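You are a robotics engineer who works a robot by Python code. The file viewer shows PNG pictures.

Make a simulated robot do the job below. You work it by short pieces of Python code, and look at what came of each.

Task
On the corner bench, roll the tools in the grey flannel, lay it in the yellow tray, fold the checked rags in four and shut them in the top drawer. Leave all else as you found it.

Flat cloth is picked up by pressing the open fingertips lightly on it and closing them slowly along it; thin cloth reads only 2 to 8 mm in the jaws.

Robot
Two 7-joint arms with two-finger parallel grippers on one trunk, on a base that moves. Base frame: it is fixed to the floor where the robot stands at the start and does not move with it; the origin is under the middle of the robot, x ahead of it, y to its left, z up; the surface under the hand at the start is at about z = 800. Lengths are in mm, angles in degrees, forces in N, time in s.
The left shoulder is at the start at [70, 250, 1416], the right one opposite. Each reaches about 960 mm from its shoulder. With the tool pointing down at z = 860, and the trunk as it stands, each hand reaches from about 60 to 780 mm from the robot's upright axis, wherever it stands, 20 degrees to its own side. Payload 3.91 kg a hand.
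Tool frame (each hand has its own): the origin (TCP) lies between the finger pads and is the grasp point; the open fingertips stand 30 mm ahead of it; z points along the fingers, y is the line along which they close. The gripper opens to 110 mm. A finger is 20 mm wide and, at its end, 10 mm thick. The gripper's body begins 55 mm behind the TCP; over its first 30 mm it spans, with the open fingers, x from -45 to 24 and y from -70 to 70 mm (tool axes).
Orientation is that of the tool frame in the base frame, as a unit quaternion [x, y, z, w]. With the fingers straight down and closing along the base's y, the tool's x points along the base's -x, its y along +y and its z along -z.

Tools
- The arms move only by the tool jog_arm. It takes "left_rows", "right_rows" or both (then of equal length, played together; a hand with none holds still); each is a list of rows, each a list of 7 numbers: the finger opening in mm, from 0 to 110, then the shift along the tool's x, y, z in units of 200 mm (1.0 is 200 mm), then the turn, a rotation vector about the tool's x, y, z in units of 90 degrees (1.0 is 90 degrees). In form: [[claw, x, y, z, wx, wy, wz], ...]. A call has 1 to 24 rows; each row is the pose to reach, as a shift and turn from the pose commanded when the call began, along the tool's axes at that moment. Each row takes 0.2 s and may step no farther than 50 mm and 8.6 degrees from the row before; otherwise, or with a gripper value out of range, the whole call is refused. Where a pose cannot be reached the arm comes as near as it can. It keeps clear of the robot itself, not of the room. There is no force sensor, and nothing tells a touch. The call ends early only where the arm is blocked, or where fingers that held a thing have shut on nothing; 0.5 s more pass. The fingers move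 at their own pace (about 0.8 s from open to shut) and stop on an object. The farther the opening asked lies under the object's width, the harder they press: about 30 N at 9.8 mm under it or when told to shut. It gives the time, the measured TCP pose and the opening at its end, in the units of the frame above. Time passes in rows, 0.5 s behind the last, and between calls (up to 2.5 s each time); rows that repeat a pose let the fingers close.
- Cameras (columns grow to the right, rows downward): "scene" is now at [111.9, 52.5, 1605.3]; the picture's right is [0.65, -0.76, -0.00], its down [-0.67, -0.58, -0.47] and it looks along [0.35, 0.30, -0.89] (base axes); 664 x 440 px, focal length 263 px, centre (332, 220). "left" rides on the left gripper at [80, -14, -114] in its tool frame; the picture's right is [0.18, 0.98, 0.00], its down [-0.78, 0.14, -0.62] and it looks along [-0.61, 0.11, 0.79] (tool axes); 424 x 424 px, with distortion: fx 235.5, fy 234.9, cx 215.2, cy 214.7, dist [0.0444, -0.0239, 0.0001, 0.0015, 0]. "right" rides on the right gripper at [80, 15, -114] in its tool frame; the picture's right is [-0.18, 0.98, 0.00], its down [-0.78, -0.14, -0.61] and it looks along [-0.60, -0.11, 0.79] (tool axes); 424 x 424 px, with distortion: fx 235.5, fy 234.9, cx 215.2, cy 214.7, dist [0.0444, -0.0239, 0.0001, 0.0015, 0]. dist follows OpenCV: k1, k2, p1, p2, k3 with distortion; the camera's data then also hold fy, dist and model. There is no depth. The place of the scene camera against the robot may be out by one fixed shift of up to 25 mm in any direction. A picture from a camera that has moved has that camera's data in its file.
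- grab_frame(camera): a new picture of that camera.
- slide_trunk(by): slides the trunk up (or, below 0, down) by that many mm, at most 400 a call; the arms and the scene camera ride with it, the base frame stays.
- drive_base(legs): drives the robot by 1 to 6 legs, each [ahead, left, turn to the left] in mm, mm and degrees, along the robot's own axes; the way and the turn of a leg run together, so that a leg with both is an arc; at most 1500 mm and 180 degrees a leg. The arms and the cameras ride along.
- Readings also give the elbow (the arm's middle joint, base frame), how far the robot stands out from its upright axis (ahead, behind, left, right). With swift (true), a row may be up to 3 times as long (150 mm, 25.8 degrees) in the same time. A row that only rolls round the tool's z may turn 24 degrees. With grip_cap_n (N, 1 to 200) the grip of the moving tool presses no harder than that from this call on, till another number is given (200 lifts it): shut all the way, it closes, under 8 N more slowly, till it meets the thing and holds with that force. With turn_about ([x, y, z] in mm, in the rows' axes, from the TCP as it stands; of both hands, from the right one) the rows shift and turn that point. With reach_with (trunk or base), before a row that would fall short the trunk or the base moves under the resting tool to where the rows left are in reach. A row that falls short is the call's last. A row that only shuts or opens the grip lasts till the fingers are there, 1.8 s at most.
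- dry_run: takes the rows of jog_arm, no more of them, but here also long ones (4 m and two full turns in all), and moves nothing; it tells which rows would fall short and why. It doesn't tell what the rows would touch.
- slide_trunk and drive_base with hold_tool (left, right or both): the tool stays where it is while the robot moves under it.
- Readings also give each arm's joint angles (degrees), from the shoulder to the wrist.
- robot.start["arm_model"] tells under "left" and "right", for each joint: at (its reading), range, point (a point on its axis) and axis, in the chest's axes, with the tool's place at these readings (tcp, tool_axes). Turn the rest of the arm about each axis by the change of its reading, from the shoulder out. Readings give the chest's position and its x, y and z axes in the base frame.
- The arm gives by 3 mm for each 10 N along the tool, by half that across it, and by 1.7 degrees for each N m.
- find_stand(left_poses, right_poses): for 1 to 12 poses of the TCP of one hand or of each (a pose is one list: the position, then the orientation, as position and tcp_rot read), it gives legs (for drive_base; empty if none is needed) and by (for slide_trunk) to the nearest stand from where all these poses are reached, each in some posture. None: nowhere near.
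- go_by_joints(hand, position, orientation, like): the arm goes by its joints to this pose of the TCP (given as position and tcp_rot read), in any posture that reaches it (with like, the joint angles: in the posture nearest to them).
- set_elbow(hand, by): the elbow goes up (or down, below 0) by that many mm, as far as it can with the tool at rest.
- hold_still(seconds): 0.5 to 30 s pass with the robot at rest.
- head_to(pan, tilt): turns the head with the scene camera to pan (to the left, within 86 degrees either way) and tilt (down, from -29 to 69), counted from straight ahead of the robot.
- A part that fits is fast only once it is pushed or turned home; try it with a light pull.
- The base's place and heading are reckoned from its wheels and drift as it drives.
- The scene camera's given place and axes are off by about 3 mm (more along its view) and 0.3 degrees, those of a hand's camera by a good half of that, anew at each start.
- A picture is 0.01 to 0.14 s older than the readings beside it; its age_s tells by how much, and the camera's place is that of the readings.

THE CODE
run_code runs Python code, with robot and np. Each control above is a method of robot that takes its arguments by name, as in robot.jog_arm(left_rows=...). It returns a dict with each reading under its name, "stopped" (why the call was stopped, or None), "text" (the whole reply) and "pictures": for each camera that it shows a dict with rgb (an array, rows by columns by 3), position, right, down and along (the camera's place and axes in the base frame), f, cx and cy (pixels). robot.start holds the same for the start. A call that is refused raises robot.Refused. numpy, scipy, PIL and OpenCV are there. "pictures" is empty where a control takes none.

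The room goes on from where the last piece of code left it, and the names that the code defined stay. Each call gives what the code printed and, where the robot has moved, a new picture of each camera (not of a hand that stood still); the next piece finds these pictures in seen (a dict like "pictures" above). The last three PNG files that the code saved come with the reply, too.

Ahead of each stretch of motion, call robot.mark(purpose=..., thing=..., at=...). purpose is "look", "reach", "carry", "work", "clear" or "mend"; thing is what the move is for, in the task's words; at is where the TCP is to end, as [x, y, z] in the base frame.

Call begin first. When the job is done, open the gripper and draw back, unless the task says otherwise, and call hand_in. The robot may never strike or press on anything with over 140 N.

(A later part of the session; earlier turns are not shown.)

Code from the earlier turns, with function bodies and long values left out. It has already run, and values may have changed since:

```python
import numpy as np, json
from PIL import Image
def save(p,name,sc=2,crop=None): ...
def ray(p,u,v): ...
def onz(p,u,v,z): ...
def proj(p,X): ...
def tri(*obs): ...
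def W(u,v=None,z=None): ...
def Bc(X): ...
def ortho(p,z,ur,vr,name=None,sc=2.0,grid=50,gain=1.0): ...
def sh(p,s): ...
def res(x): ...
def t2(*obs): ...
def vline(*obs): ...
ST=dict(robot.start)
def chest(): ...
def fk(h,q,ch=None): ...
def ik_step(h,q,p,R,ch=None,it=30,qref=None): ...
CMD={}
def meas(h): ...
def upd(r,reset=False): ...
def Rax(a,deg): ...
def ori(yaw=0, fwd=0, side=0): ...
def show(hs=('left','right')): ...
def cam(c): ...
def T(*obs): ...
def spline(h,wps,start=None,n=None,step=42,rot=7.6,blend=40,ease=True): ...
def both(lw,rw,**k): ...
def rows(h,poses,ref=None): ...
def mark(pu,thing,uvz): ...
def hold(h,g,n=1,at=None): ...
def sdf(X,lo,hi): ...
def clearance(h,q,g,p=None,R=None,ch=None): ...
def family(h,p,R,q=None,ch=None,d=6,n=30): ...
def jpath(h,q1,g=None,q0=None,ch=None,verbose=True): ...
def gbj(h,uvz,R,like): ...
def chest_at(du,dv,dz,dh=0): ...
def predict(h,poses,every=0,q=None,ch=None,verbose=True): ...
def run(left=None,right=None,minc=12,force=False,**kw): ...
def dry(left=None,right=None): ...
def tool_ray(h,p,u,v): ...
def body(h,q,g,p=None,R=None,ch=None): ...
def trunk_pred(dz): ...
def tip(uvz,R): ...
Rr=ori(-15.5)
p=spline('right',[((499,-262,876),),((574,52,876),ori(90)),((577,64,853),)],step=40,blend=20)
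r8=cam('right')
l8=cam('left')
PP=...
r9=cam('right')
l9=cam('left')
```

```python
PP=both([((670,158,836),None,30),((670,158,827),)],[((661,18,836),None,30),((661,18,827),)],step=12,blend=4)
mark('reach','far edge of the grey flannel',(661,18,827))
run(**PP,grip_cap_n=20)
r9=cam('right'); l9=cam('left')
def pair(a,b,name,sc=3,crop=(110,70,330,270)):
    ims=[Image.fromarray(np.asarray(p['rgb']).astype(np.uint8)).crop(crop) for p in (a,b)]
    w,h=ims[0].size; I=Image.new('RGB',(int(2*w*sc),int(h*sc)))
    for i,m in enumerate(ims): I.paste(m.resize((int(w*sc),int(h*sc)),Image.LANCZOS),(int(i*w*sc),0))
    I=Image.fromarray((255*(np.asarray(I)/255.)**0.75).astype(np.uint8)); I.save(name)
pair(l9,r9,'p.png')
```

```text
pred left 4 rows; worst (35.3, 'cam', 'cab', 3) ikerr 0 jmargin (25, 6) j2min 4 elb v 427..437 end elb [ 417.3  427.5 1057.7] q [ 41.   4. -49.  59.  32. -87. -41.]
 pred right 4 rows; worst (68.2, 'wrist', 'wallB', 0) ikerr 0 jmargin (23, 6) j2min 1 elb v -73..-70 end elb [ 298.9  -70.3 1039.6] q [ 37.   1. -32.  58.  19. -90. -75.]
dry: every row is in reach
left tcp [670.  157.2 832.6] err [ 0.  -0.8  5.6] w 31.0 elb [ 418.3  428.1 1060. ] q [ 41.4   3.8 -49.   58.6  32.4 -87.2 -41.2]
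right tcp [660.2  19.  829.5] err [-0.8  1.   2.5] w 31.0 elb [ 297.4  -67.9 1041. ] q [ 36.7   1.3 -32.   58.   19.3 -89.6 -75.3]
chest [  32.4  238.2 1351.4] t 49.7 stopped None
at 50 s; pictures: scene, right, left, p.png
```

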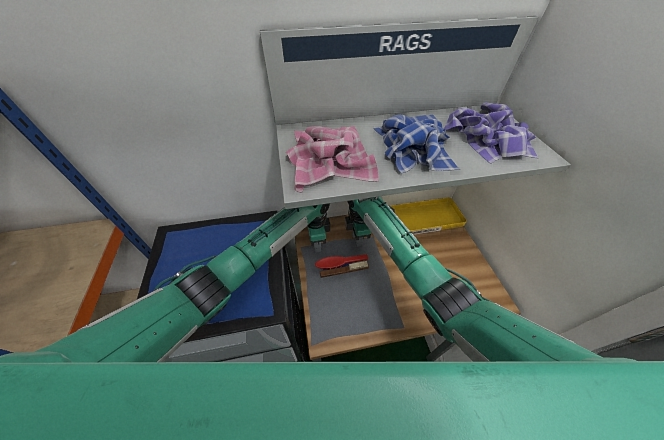

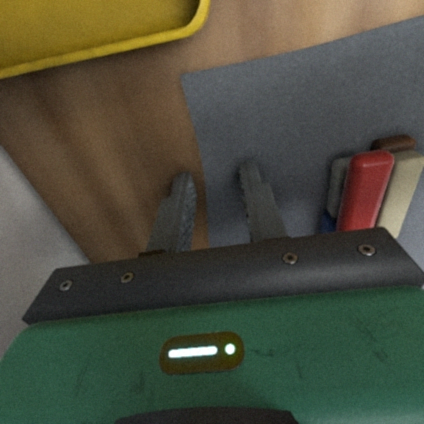

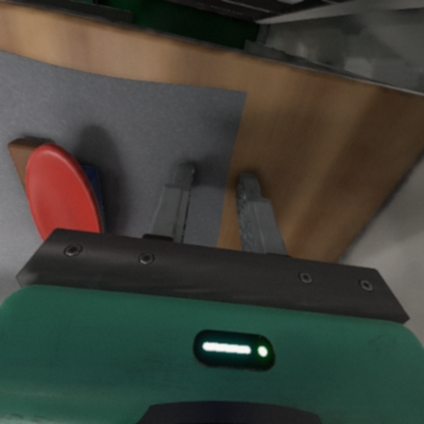

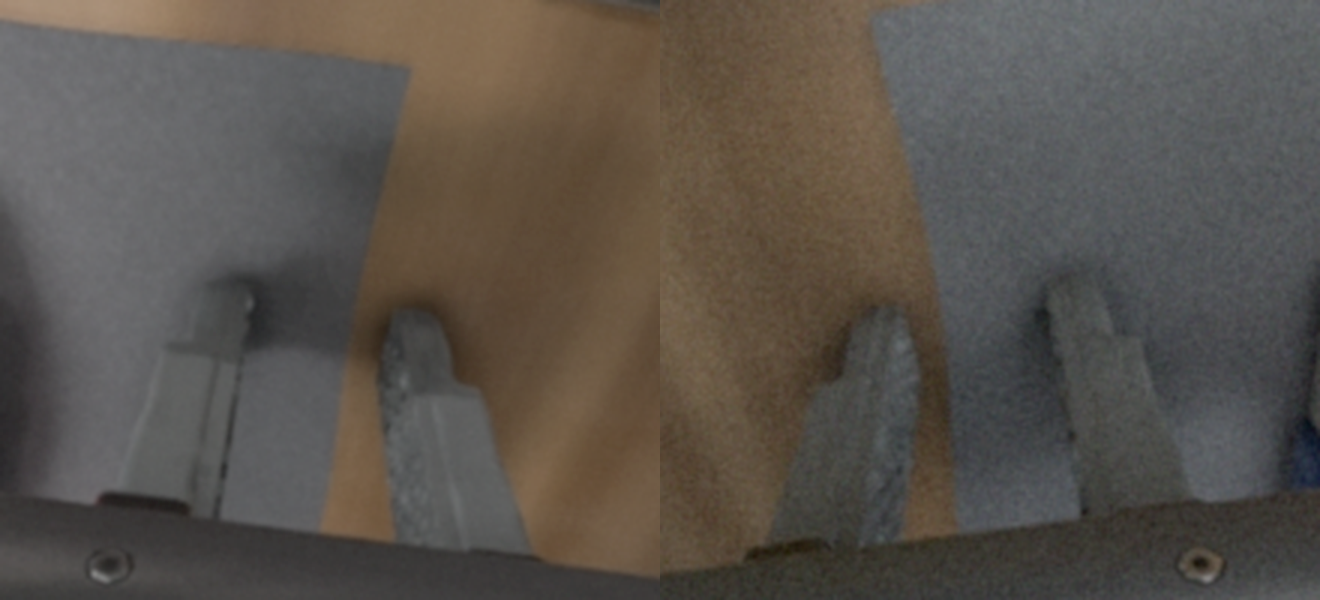

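```python
def seq(h,items,R=None):
    R=CMD[h][1] if R is None else R
    return [(W(x),R,float(g)) for x,g in items]
mark('work','pinch the edge of the grey flannel',(655,18,827))
pl=seq('left',[((668,158,830),25),((665,158,830),19),((663,158,830),13),((663,158,830),0)])
pr=seq('right',[((659,18,827),25),((656,18,827),19),((654,18,827),13),((654,18,827),0)])
run(pl,pr,grip_cap_n=20)
r9=cam('right'); l9=cam('left'); pair(l9,r9,'p.png')
```

```text
pred left 4 rows; worst (37.8, 'cam', 'cab', 0) ikerr 0 jmargin (27, 2) j2min 4 elb v 428..431 end elb [ 412.9  430.7 1056.5] q [ 40.   4. -49.  60.  32. -87. -41.]
 pred right 4 rows; worst (73.9, 'wrist', 'wallB', 0) ikerr 0 jmargin (24, 2) j2min 1 elb v -72..-70 end elb [ 291.8  -71.6 1037.2] q [ 36.   2. -32.  59.  19. -90. -75.]
dry: every row is in reach
left tcp [663.3 155.4 833. ] err [ 0.3 -2.6  3. ] w 1.3 elb [ 413.4  433.2 1054.9] q [ 40.4   4.3 -49.1  61.   32.  -87.4 -40.1]
right tcp [654.3  19.7 829.6] err [0.3 1.7 2.6] w 1.9 elb [ 291.8  -71.1 1036. ] q [ 35.7   1.9 -31.9  60.1  19.5 -90.3 -75.2]
chest [  33.3  238.  1350.8] t 51.4 stopped None
at 51 s; pictures: scene, right, left, p.png
```

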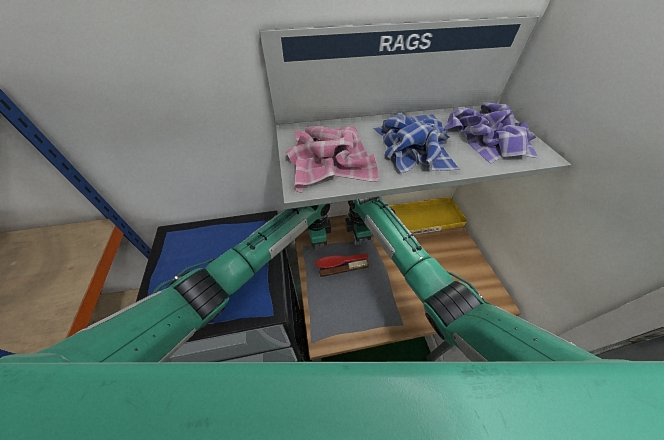

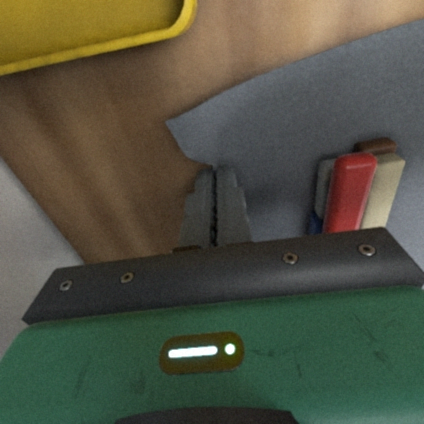

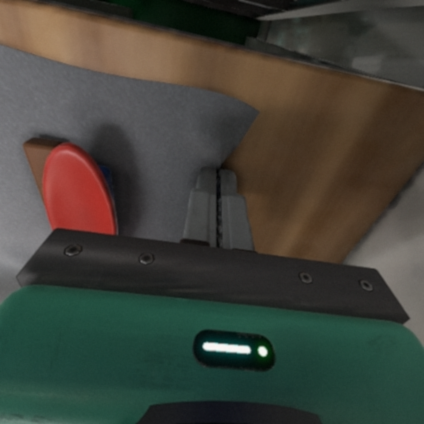

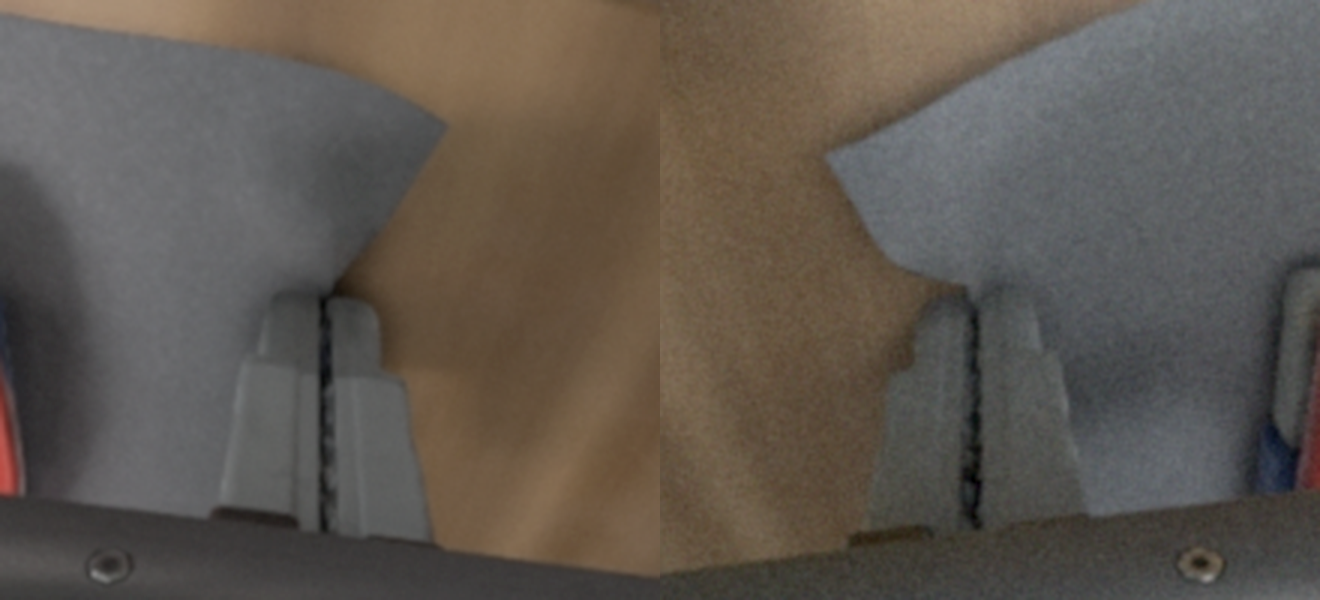

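```python
OL=np.array([5,-4,3.])   # left hand's told place minus the right's, on the bench
mark('work','fold the flannel edge over the tools',(612,18,880))
PP=both([((654,158,858),),((619,158,883),)],[((647,18,855),),((612,18,880),)],step=22,blend=15)
run(**PP)
r9=cam('right'); l9=cam('left'); pair(l9,r9,'p.png',2,(0,0,424,280)); s9=cam('scene'); save(s9,'s0.png',6,(280,200,430,360))
```

```text
pred left 5 rows; worst (46.7, 'cam', 'cab', 0) ikerr 0 jmargin (17, 6) j2min 5 elb v 435..457 end elb [ 401.6  457.  1043.2] q [ 37.   8. -49.  77.  32. -98. -34.]
 pred right 5 rows; worst (53.1, 'wrist', 'shelf', 4) ikerr 0 jmargin (14, 6) j2min 2 elb v -92..-75 end elb [ 259.4  -92.5 1017. ] q [  31.    6.  -31.   77.   20. -101.  -72.]
dry: every row is in reach
left tcp [618.7 157.1 881.9] err [-0.3 -0.9 -1.1] w 1.6 elb [ 401.   459.  1040.9] q [ 37.2   7.6 -48.9  77.3  32.2 -97.7 -33.8]
right tcp [611.9  19.8 879.2] err [-0.1  1.8 -0.8] w 1.9 elb [ 257.2  -85.5 1014. ] q [  30.3    4.9  -30.4   77.7   19.3 -101.5  -72.5]
chest [  34.9  237.5 1350.3] t 52.9 stopped None
at 53 s; pictures: scene, right, left, p.png, s0.png
```

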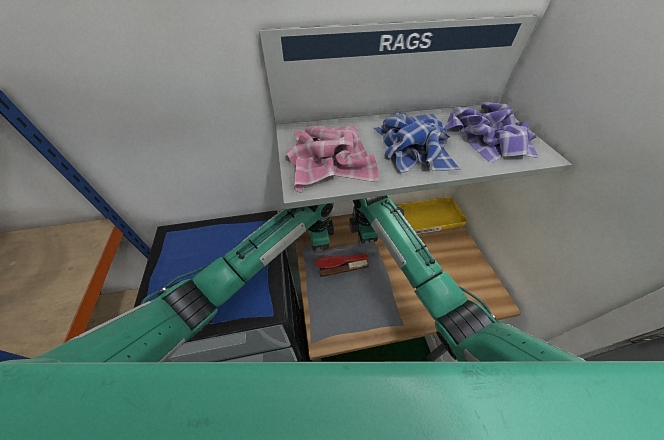

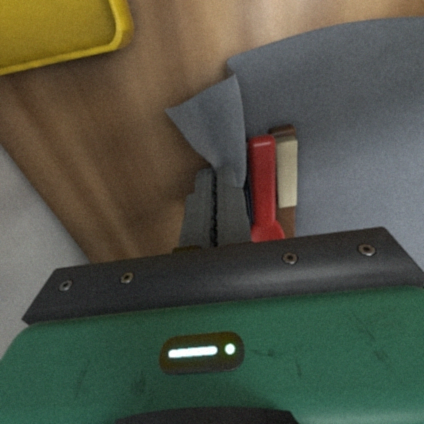

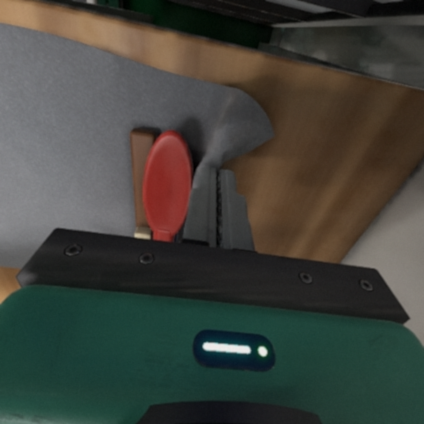

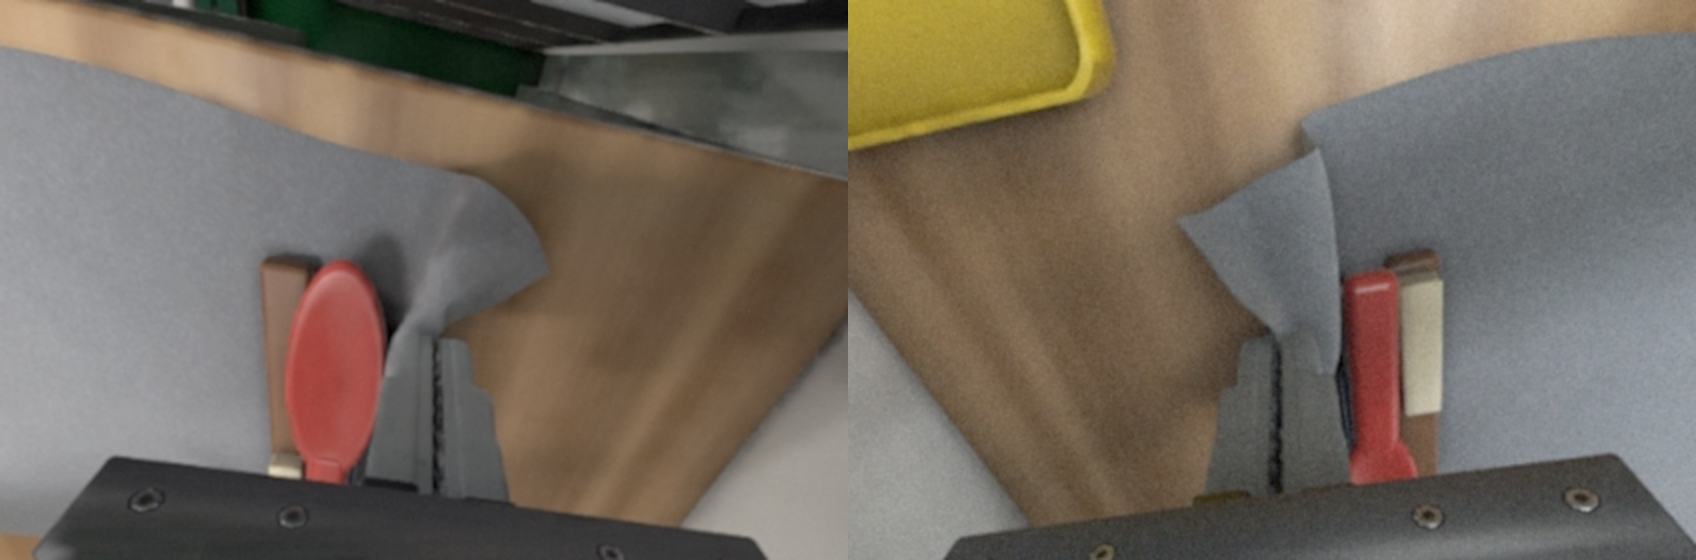

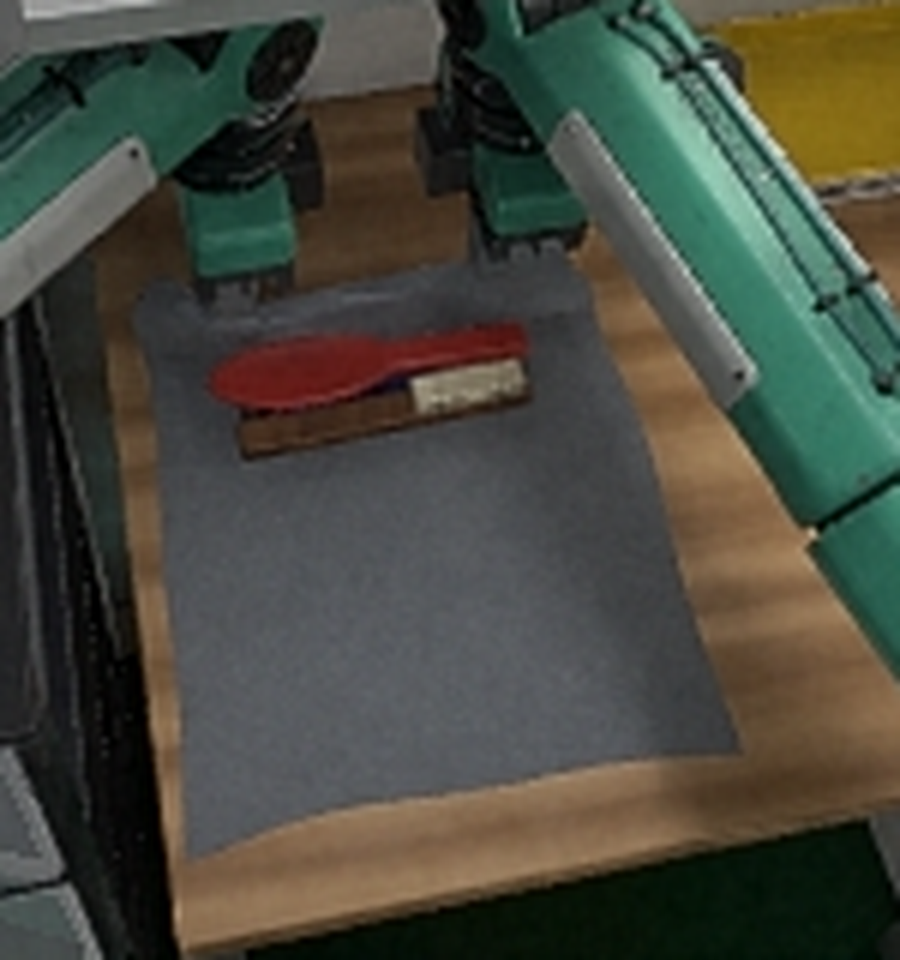

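```python
def tw(h,items):
    out=[]
    for it in items:
        x,R=it[0],it[1]; out.append((tip(x,R),R)+tuple(it[2:]))
    return out
path=[(575,853,14),(545,842,30),(526,823,45)]
PP=both(tw('left',[((u+7,160,z+3),ori(-90,t)) for u,z,t in path]),tw('right',[((u,15,z),ori(90,t)) for u,z,t in path]),step=26,rot=7,blend=15)
mark('work','fold the flannel edge over the tools',tip((526,15,823),ori(90,45)))
run(**PP)
def look3(crop=(280,200,430,360),sc=6,hc=(0,0,424,280)):
    global rr,ll,ss
    rr=cam('right'); ll=cam('left'); ss=cam('scene'); pair(ll,rr,'p.png',2,hc)
    I=Image.fromarray(np.asarray(ss['rgb']).astype(np.uint8)).crop(crop); I=I.resize((I.width*sc,I.height*sc),Image.LANCZOS)
    Image.fromarray((255*(np.asarray(I)/255.)**0.8).astype(np.uint8)).save('s0.png')
look3()
```

```text
pred left 8 rows; worst (16.1, 'cam', 'cab', 7) ikerr 0 jmargin (18, 6) j2min 9 elb v 467..524 end elb [315.5 524.1 991.8] q [ 22.  15. -72.  99. -19. -86.  -7.]
 pred right 8 rows; worst (44.2, 'body', 'bench', 7) ikerr 0 jmargin (15, 6) j2min 7 elb v -136..-96 end elb [  28.6 -134.4  965.9] q [ -2.  18. -32. 107.  -7. -55. -60.]
dry: every row is in reach
left tcp [510.1 157.4 847.6] err [-1.7 -2.6  0.4] w 1.6 elb [314.1 525.7 991.1] q [ 22.2  15.2 -71.3  98.7 -18.4 -84.7  -6.7]
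right tcp [503.5  17.9 846.6] err [-1.3  2.9  2.4] w 1.9 elb [  27.5 -130.7  967. ] q [ -2.5  17.9 -32.2 107.4  -6.5 -54.3 -60.5]
chest [  31.5  237.9 1350.6] t 54.9 stopped None
at 55 s; pictures: scene, right, left, p.png, s0.png
```

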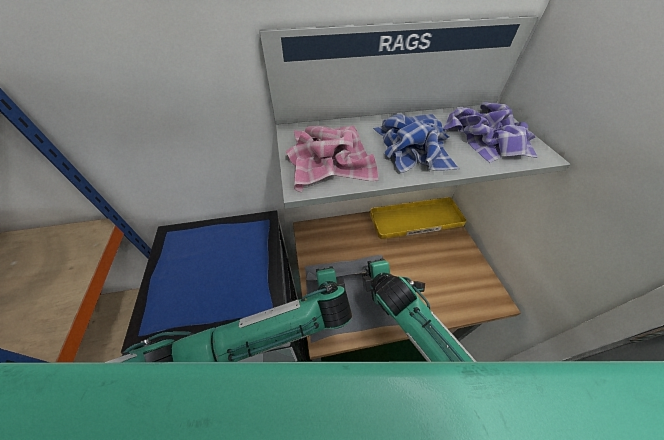

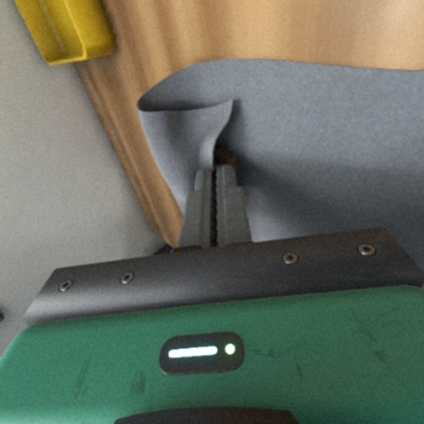

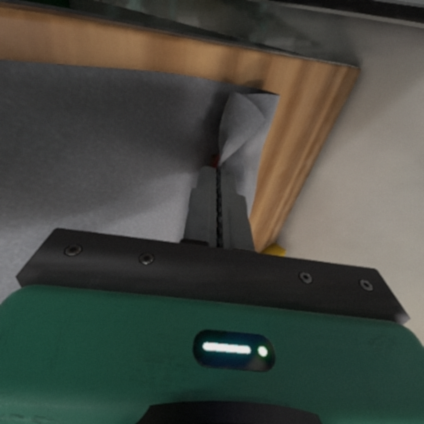

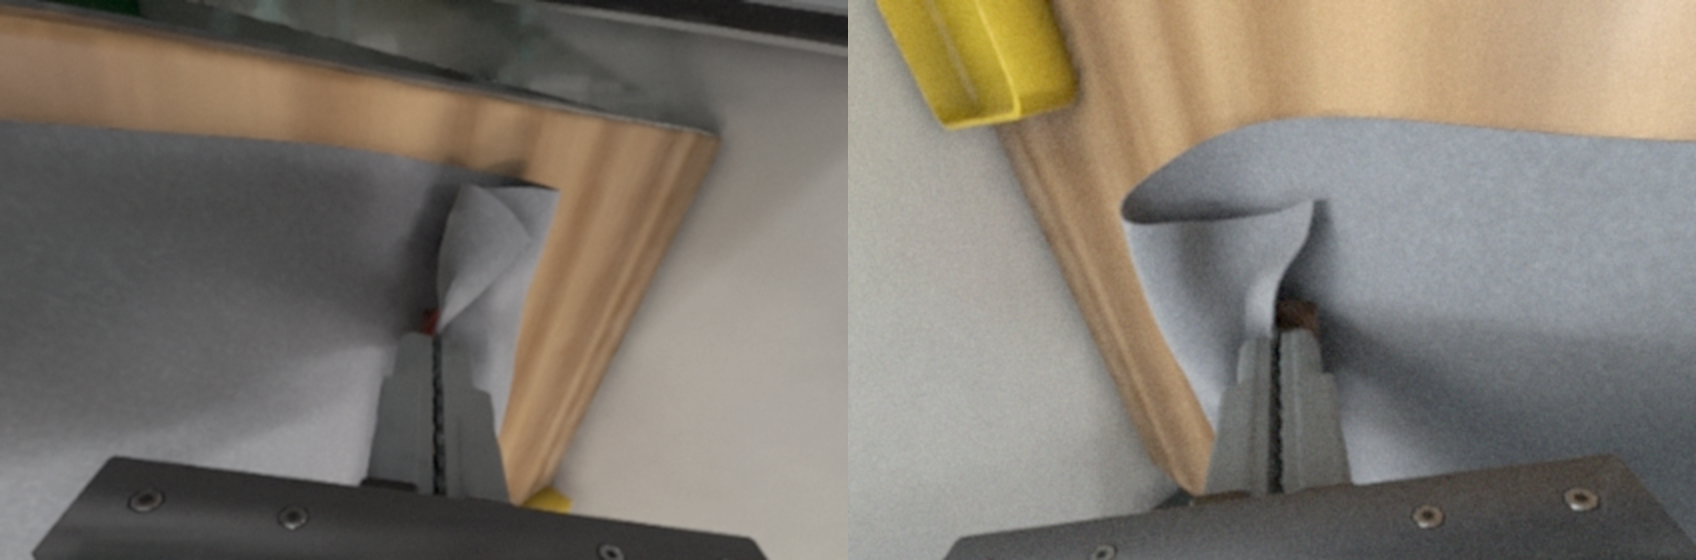

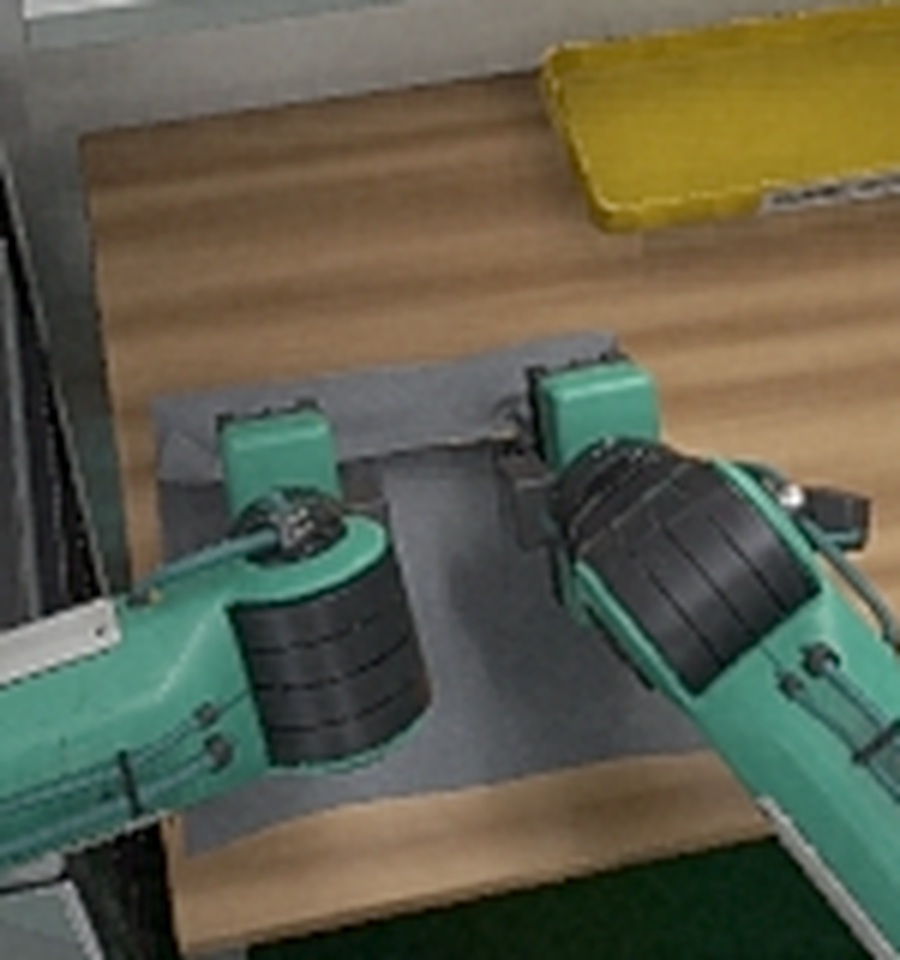

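```python
ortho(ss,812,(320,700),(-100,260),'o1.png',2.5,gain=1.3)
I1=ortho(ll,812,(440,640),(100,240),None,4,grid=20,gain=1.3); I2=ortho(rr,812,(440,640),(-70,70),None,4,grid=20,gain=1.3)
def hcat(ims,name):
    I=Image.new('RGB',(sum(i.width for i in ims)+6*len(ims),max(i.height for i in ims))); x=0
    for i in ims: I.paste(i,(x,0)); x+=i.width+6
    I.save(name)
hcat([I1,I2],'o2.png'); pair(ll,rr,'p.png',4,(120,50,320,230))
```

```text
at 55 s; pictures: o1.png, o2.png, p.png
```

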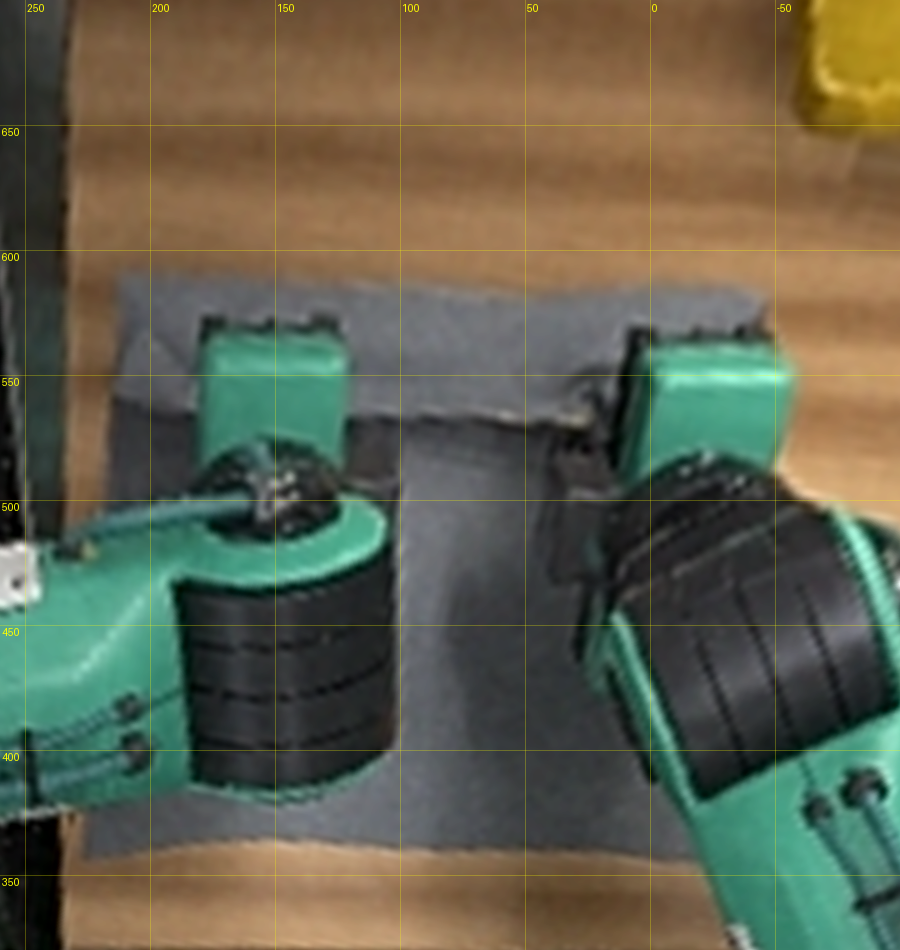

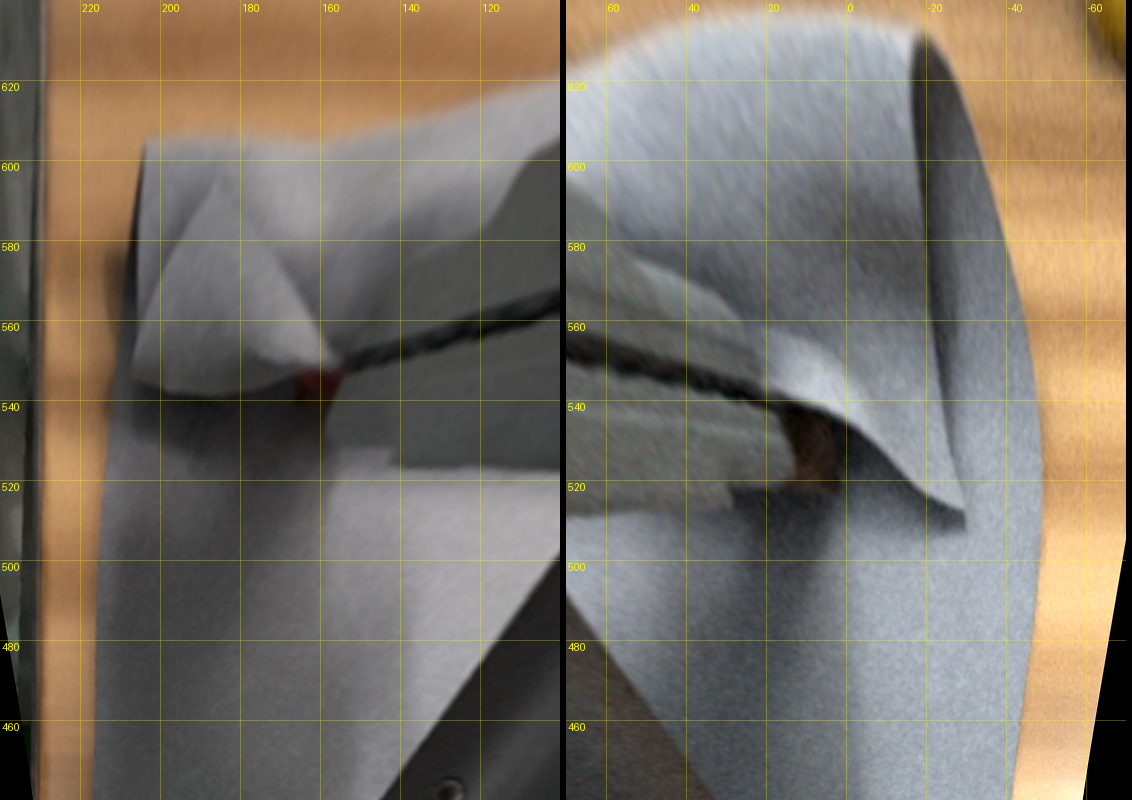

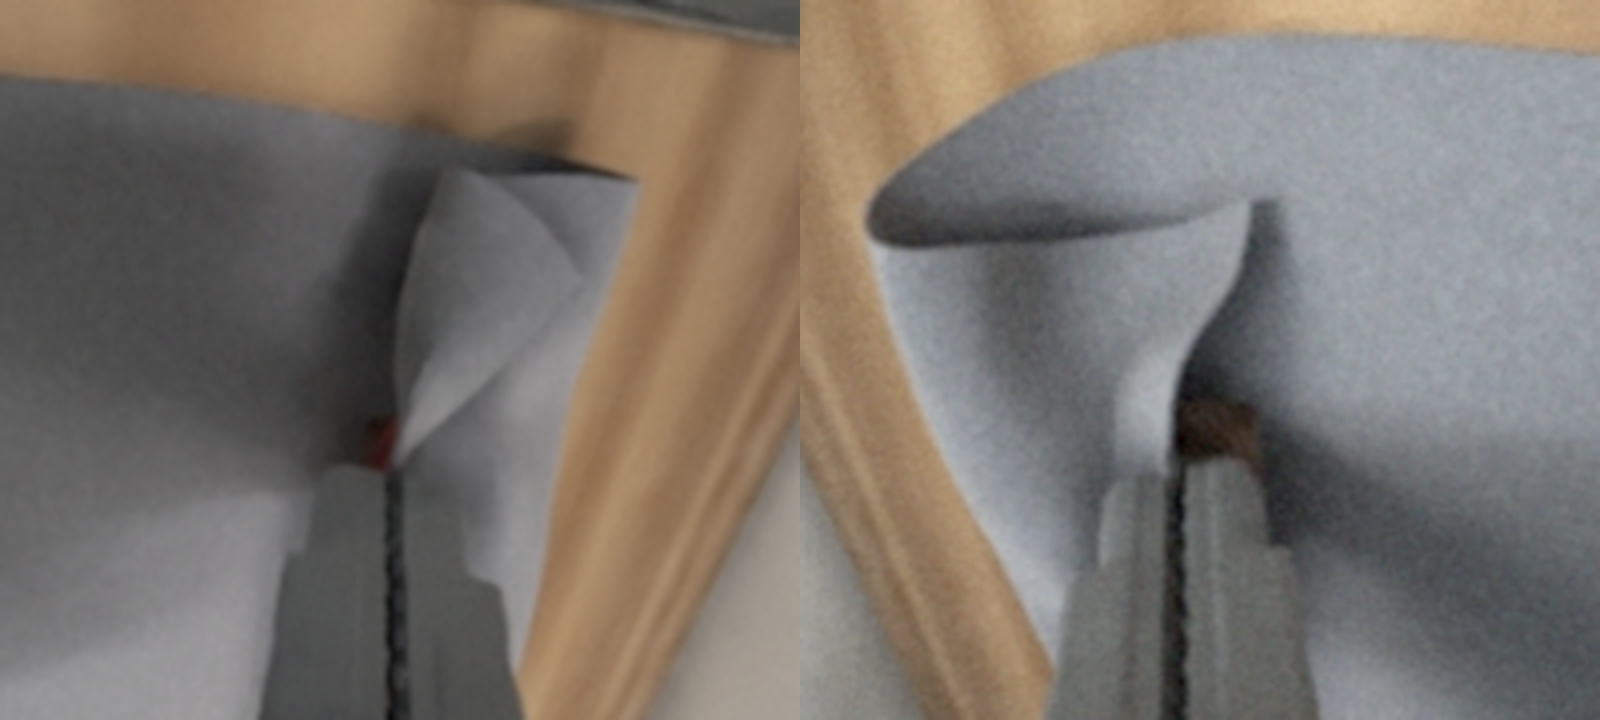

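```python
path=[(510,834,45),(492,826,45),(484,815,45)]
PP=both(tw('left',[((u+9,160,z+3),ori(-90,t)) for u,z,t in path]),tw('right',[((u,15,z),ori(90,t)) for u,z,t in path]),step=18,rot=7,blend=10)
mark('work','fold the flannel edge over the tools',tip((484,15,815),ori(90,45)))
run(**PP,minc=8)
look3(); ortho(ss,812,(320,700),(-100,260),'o1.png',2.5,gain=1.3)
```

```text
pred left 4 rows; worst (13.3, 'cam', 'cab', 3) ikerr 0 jmargin (27, 6) j2min 15 elb v 525..527 end elb [293.5 526.6 984.5] q [ 19.  15. -74. 101. -22. -87.  -5.]
 pred right 4 rows; worst (36.2, 'body', 'bench', 3) ikerr 0 jmargin (33, 4) j2min 18 elb v -137..-134 end elb [ -13.1 -136.4  971.1] q [ -8.  20. -32. 111. -10. -53. -59.]
dry: every row is in reach
left tcp [470.9 158.1 839.5] err [-0.9 -1.9  0.3] w 1.6 elb [293.2 529.  983. ] q [ 18.9  15.1 -73.4 100.9 -22.1 -86.8  -4.9]
right tcp [461.7  17.5 835.9] err [-1.1  2.5 -0.3] w 1.9 elb [ -12.2 -136.1  973.1] q [ -8.3  19.8 -32.2 110.8  -9.3 -52.5 -58.6]
chest [  32.5  237.4 1350.6] t 56.5 stopped None
at 57 s; pictures: scene, right, left, p.png, s0.png, o1.png
```

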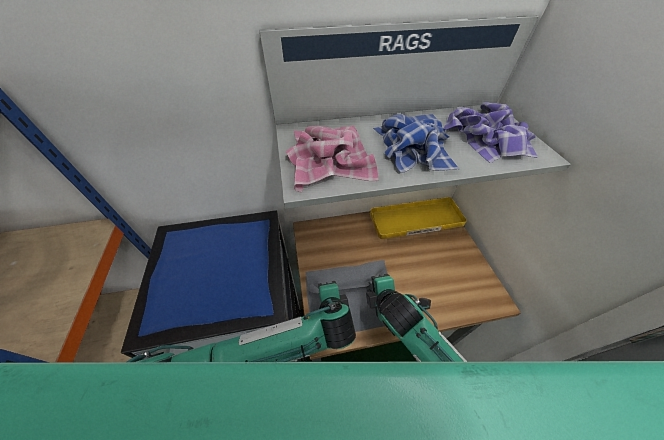

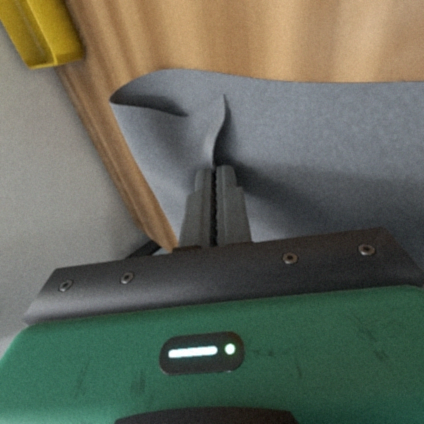

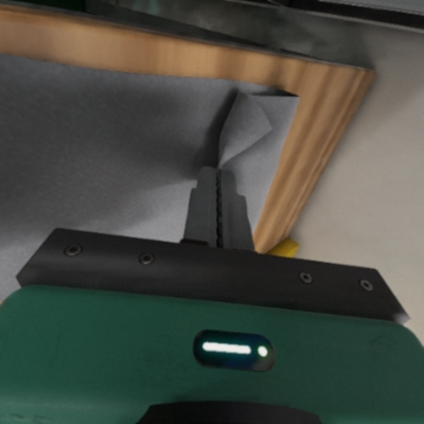

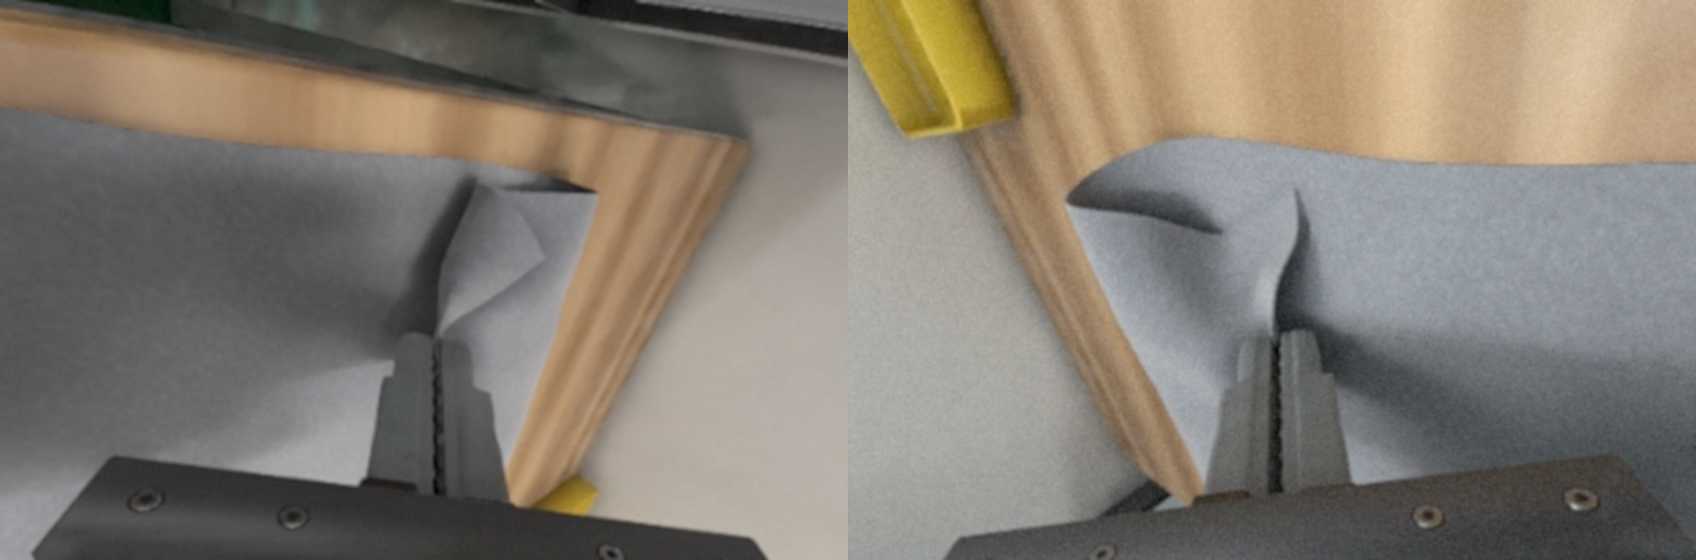

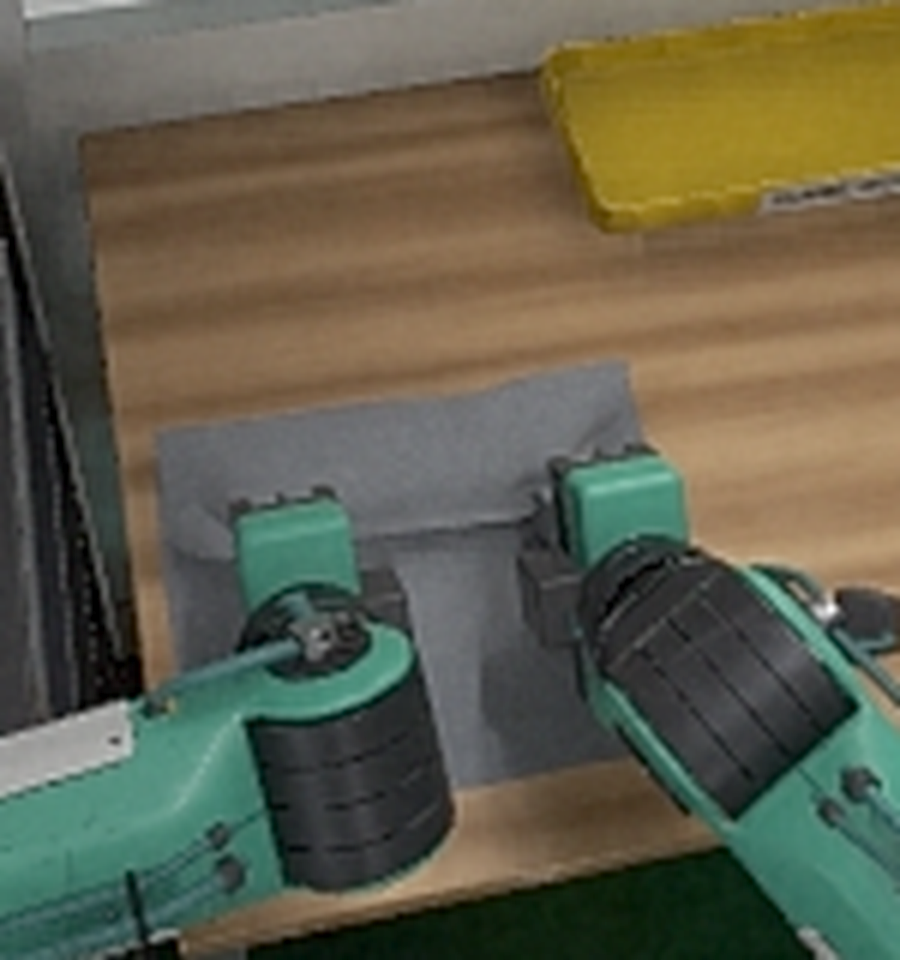

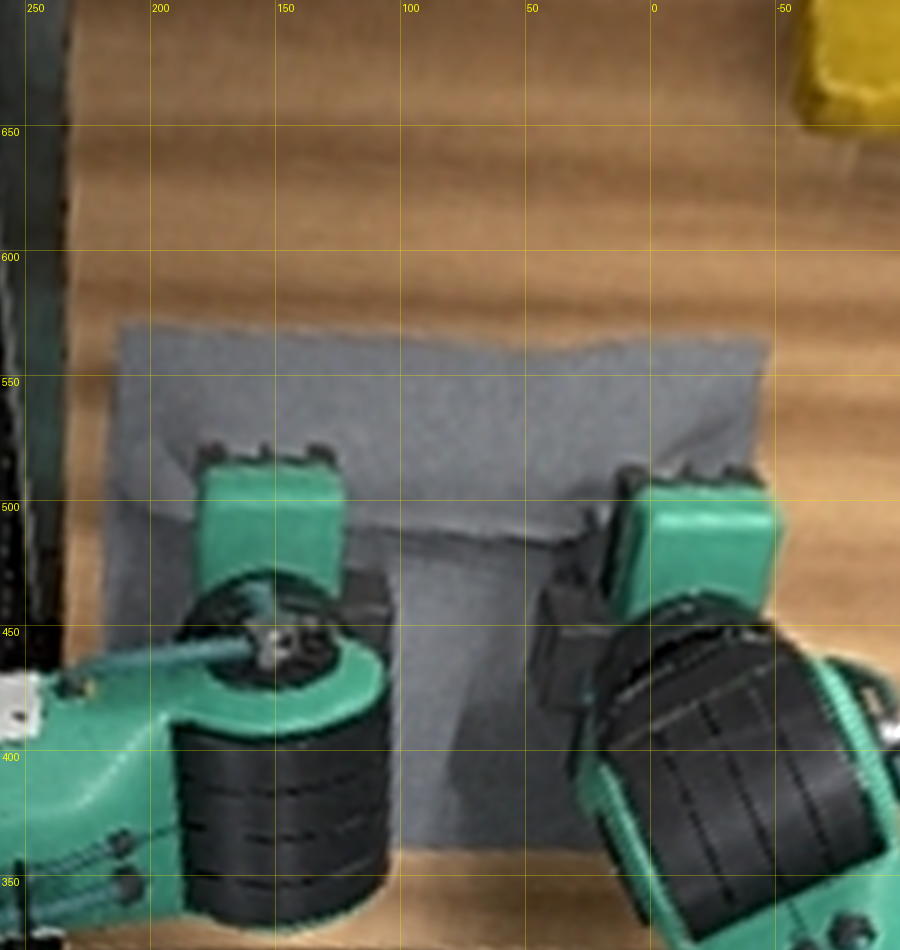

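```python
pl=hold('left',18,1); pr=hold('right',18,1)
mark('reach','near edge of the grey flannel',(366,-12,856))
lw=[(tip((466,162,845),ori(-90,40)),ori(-90,40),22),((372,192,862),ori(-90,4),32)]
rw=[(tip((458,13,842),ori(90,40)),ori(90,40),22),((366,-12,858),ori(90,4),32)]
n=9
pl+=spline('left',lw,start=pl[-1],n=n,blend=20); pr+=spline('right',rw,start=pr[-1],n=n,blend=20)
predict('left',pl,2); predict('right',pr,2); dry(pl,pr)
```

```text
left 1 tcp [460.2 160.9 852.5] elb [290.2 527.4 983. ] q [ 19.  15. -73. 104. -20. -90.  -7.] (26.1, 'cam', 'cab')
  left 3 tcp [432.3 167.8 866.8] elb [281.9 530.7 980.4] q [ 17.  15. -70. 110. -11. -95. -10.] (51.1, 'cam', 'cab')
  left 5 tcp [410.2 176.7 865.1] elb [272.7 534.2 977.7] q [ 15.  16. -66. 112.  -1. -99. -13.] (59.9, 'cam', 'cab')
  left 7 tcp [388.  185.6 863.3] elb [262.7 536.3 974.9] q [  14.   15.  -62.  113.    8. -102.  -15.] (66.0, 'cam', 'cab')
  left 9 tcp [372. 192. 862.] elb [254.9 537.2 972.7] q [  12.   15.  -59.  113.   15. -104.  -16.] (64.7, 'body', 'cab')
 pred left 10 rows; worst (13.3, 'cam', 'cab', 0) ikerr 0 jmargin (11, 6) j2min 15 elb v 526..537 end elb [254.9 537.2 972.7] q [  12.   15.  -59.  113.   15. -104.  -16.]
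  right 1 tcp [451.5  14.1 849.7] elb [ -15.8 -142.9  973.6] q [ -9.  21. -32. 114.  -8. -58. -59.] (52.9, 'body', 'bench')
  right 3 tcp [424.5   8.1 863.6] elb [ -11.7 -154.8  976.9] q [ -8.  22. -32. 119.  -1. -71. -62.] (79.8, 'body', 'bench')
  right 5 tcp [403.    0.7 861.6] elb [  -0.7 -160.1  977.2] q [ -6.  23. -31. 120.   6. -82. -64.] (91.5, 'body', 'bench')
  right 7 tcp [381.6  -6.6 859.5] elb [  10.7 -162.2  976.6] q [ -4.  23. -30. 120.  12. -93. -65.] (102.2, 'body', 'bench')
  right 9 tcp [366. -12. 858.] elb [  18.6 -162.3  976. ] q [  -3.   22.  -29.  119.   17. -101.  -65.] (109.6, 'body', 'bench')
 pred right 10 rows; worst (36.2, 'body', 'bench', 0) ikerr 0 jmargin (14, 6) j2min 20 elb v -162..-137 end elb [  18.6 -162.3  976. ] q [  -3.   22.  -29.  119.   17. -101.  -65.]
dry: every row is in reach
at 57 s; pictures: scene
```

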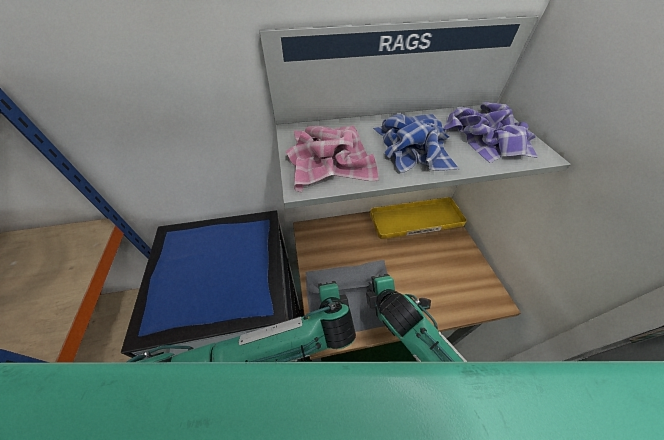

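```python
run(pl,pr,minc=8)
look3(); I1=ortho(ll,803,(310,600),(100,250),None,3,grid=20,gain=1.2); I2=ortho(rr,800,(310,600),(-70,80),None,3,grid=20,gain=1.2); hcat([I1,I2],'o2.png')
```

```text
pred left 10 rows; worst (13.3, 'cam', 'cab', 0) ikerr 0 jmargin (11, 6) j2min 15 elb v 526..537 end elb [254.9 537.2 972.7] q [  12.   15.  -59.  113.   15. -104.  -16.]
 pred right 10 rows; worst (36.2, 'body', 'bench', 0) ikerr 0 jmargin (14, 6) j2min 20 elb v -162..-137 end elb [  18.6 -162.3  976. ] q [  -3.   22.  -29.  119.   17. -101.  -65.]
dry: every row is in reach
left tcp [371.7 191.6 861.8] err [-0.3 -0.4 -0.2] w 32.6 elb [256.8 540.9 972. ] q [  12.5   15.5  -59.   113.2   15.4 -104.3  -16. ]
right tcp [365.4 -12.5 857.3] err [-0.6 -0.5 -0.7] w 32.6 elb [  18.4 -162.4  976.9] q [  -3.1   22.7  -29.2  119.    16.6 -100.2  -65.1]
chest [  32.3  237.3 1350.1] t 59.7 stopped None
at 60 s; pictures: scene, right, left, p.png, s0.png, o2.png
```

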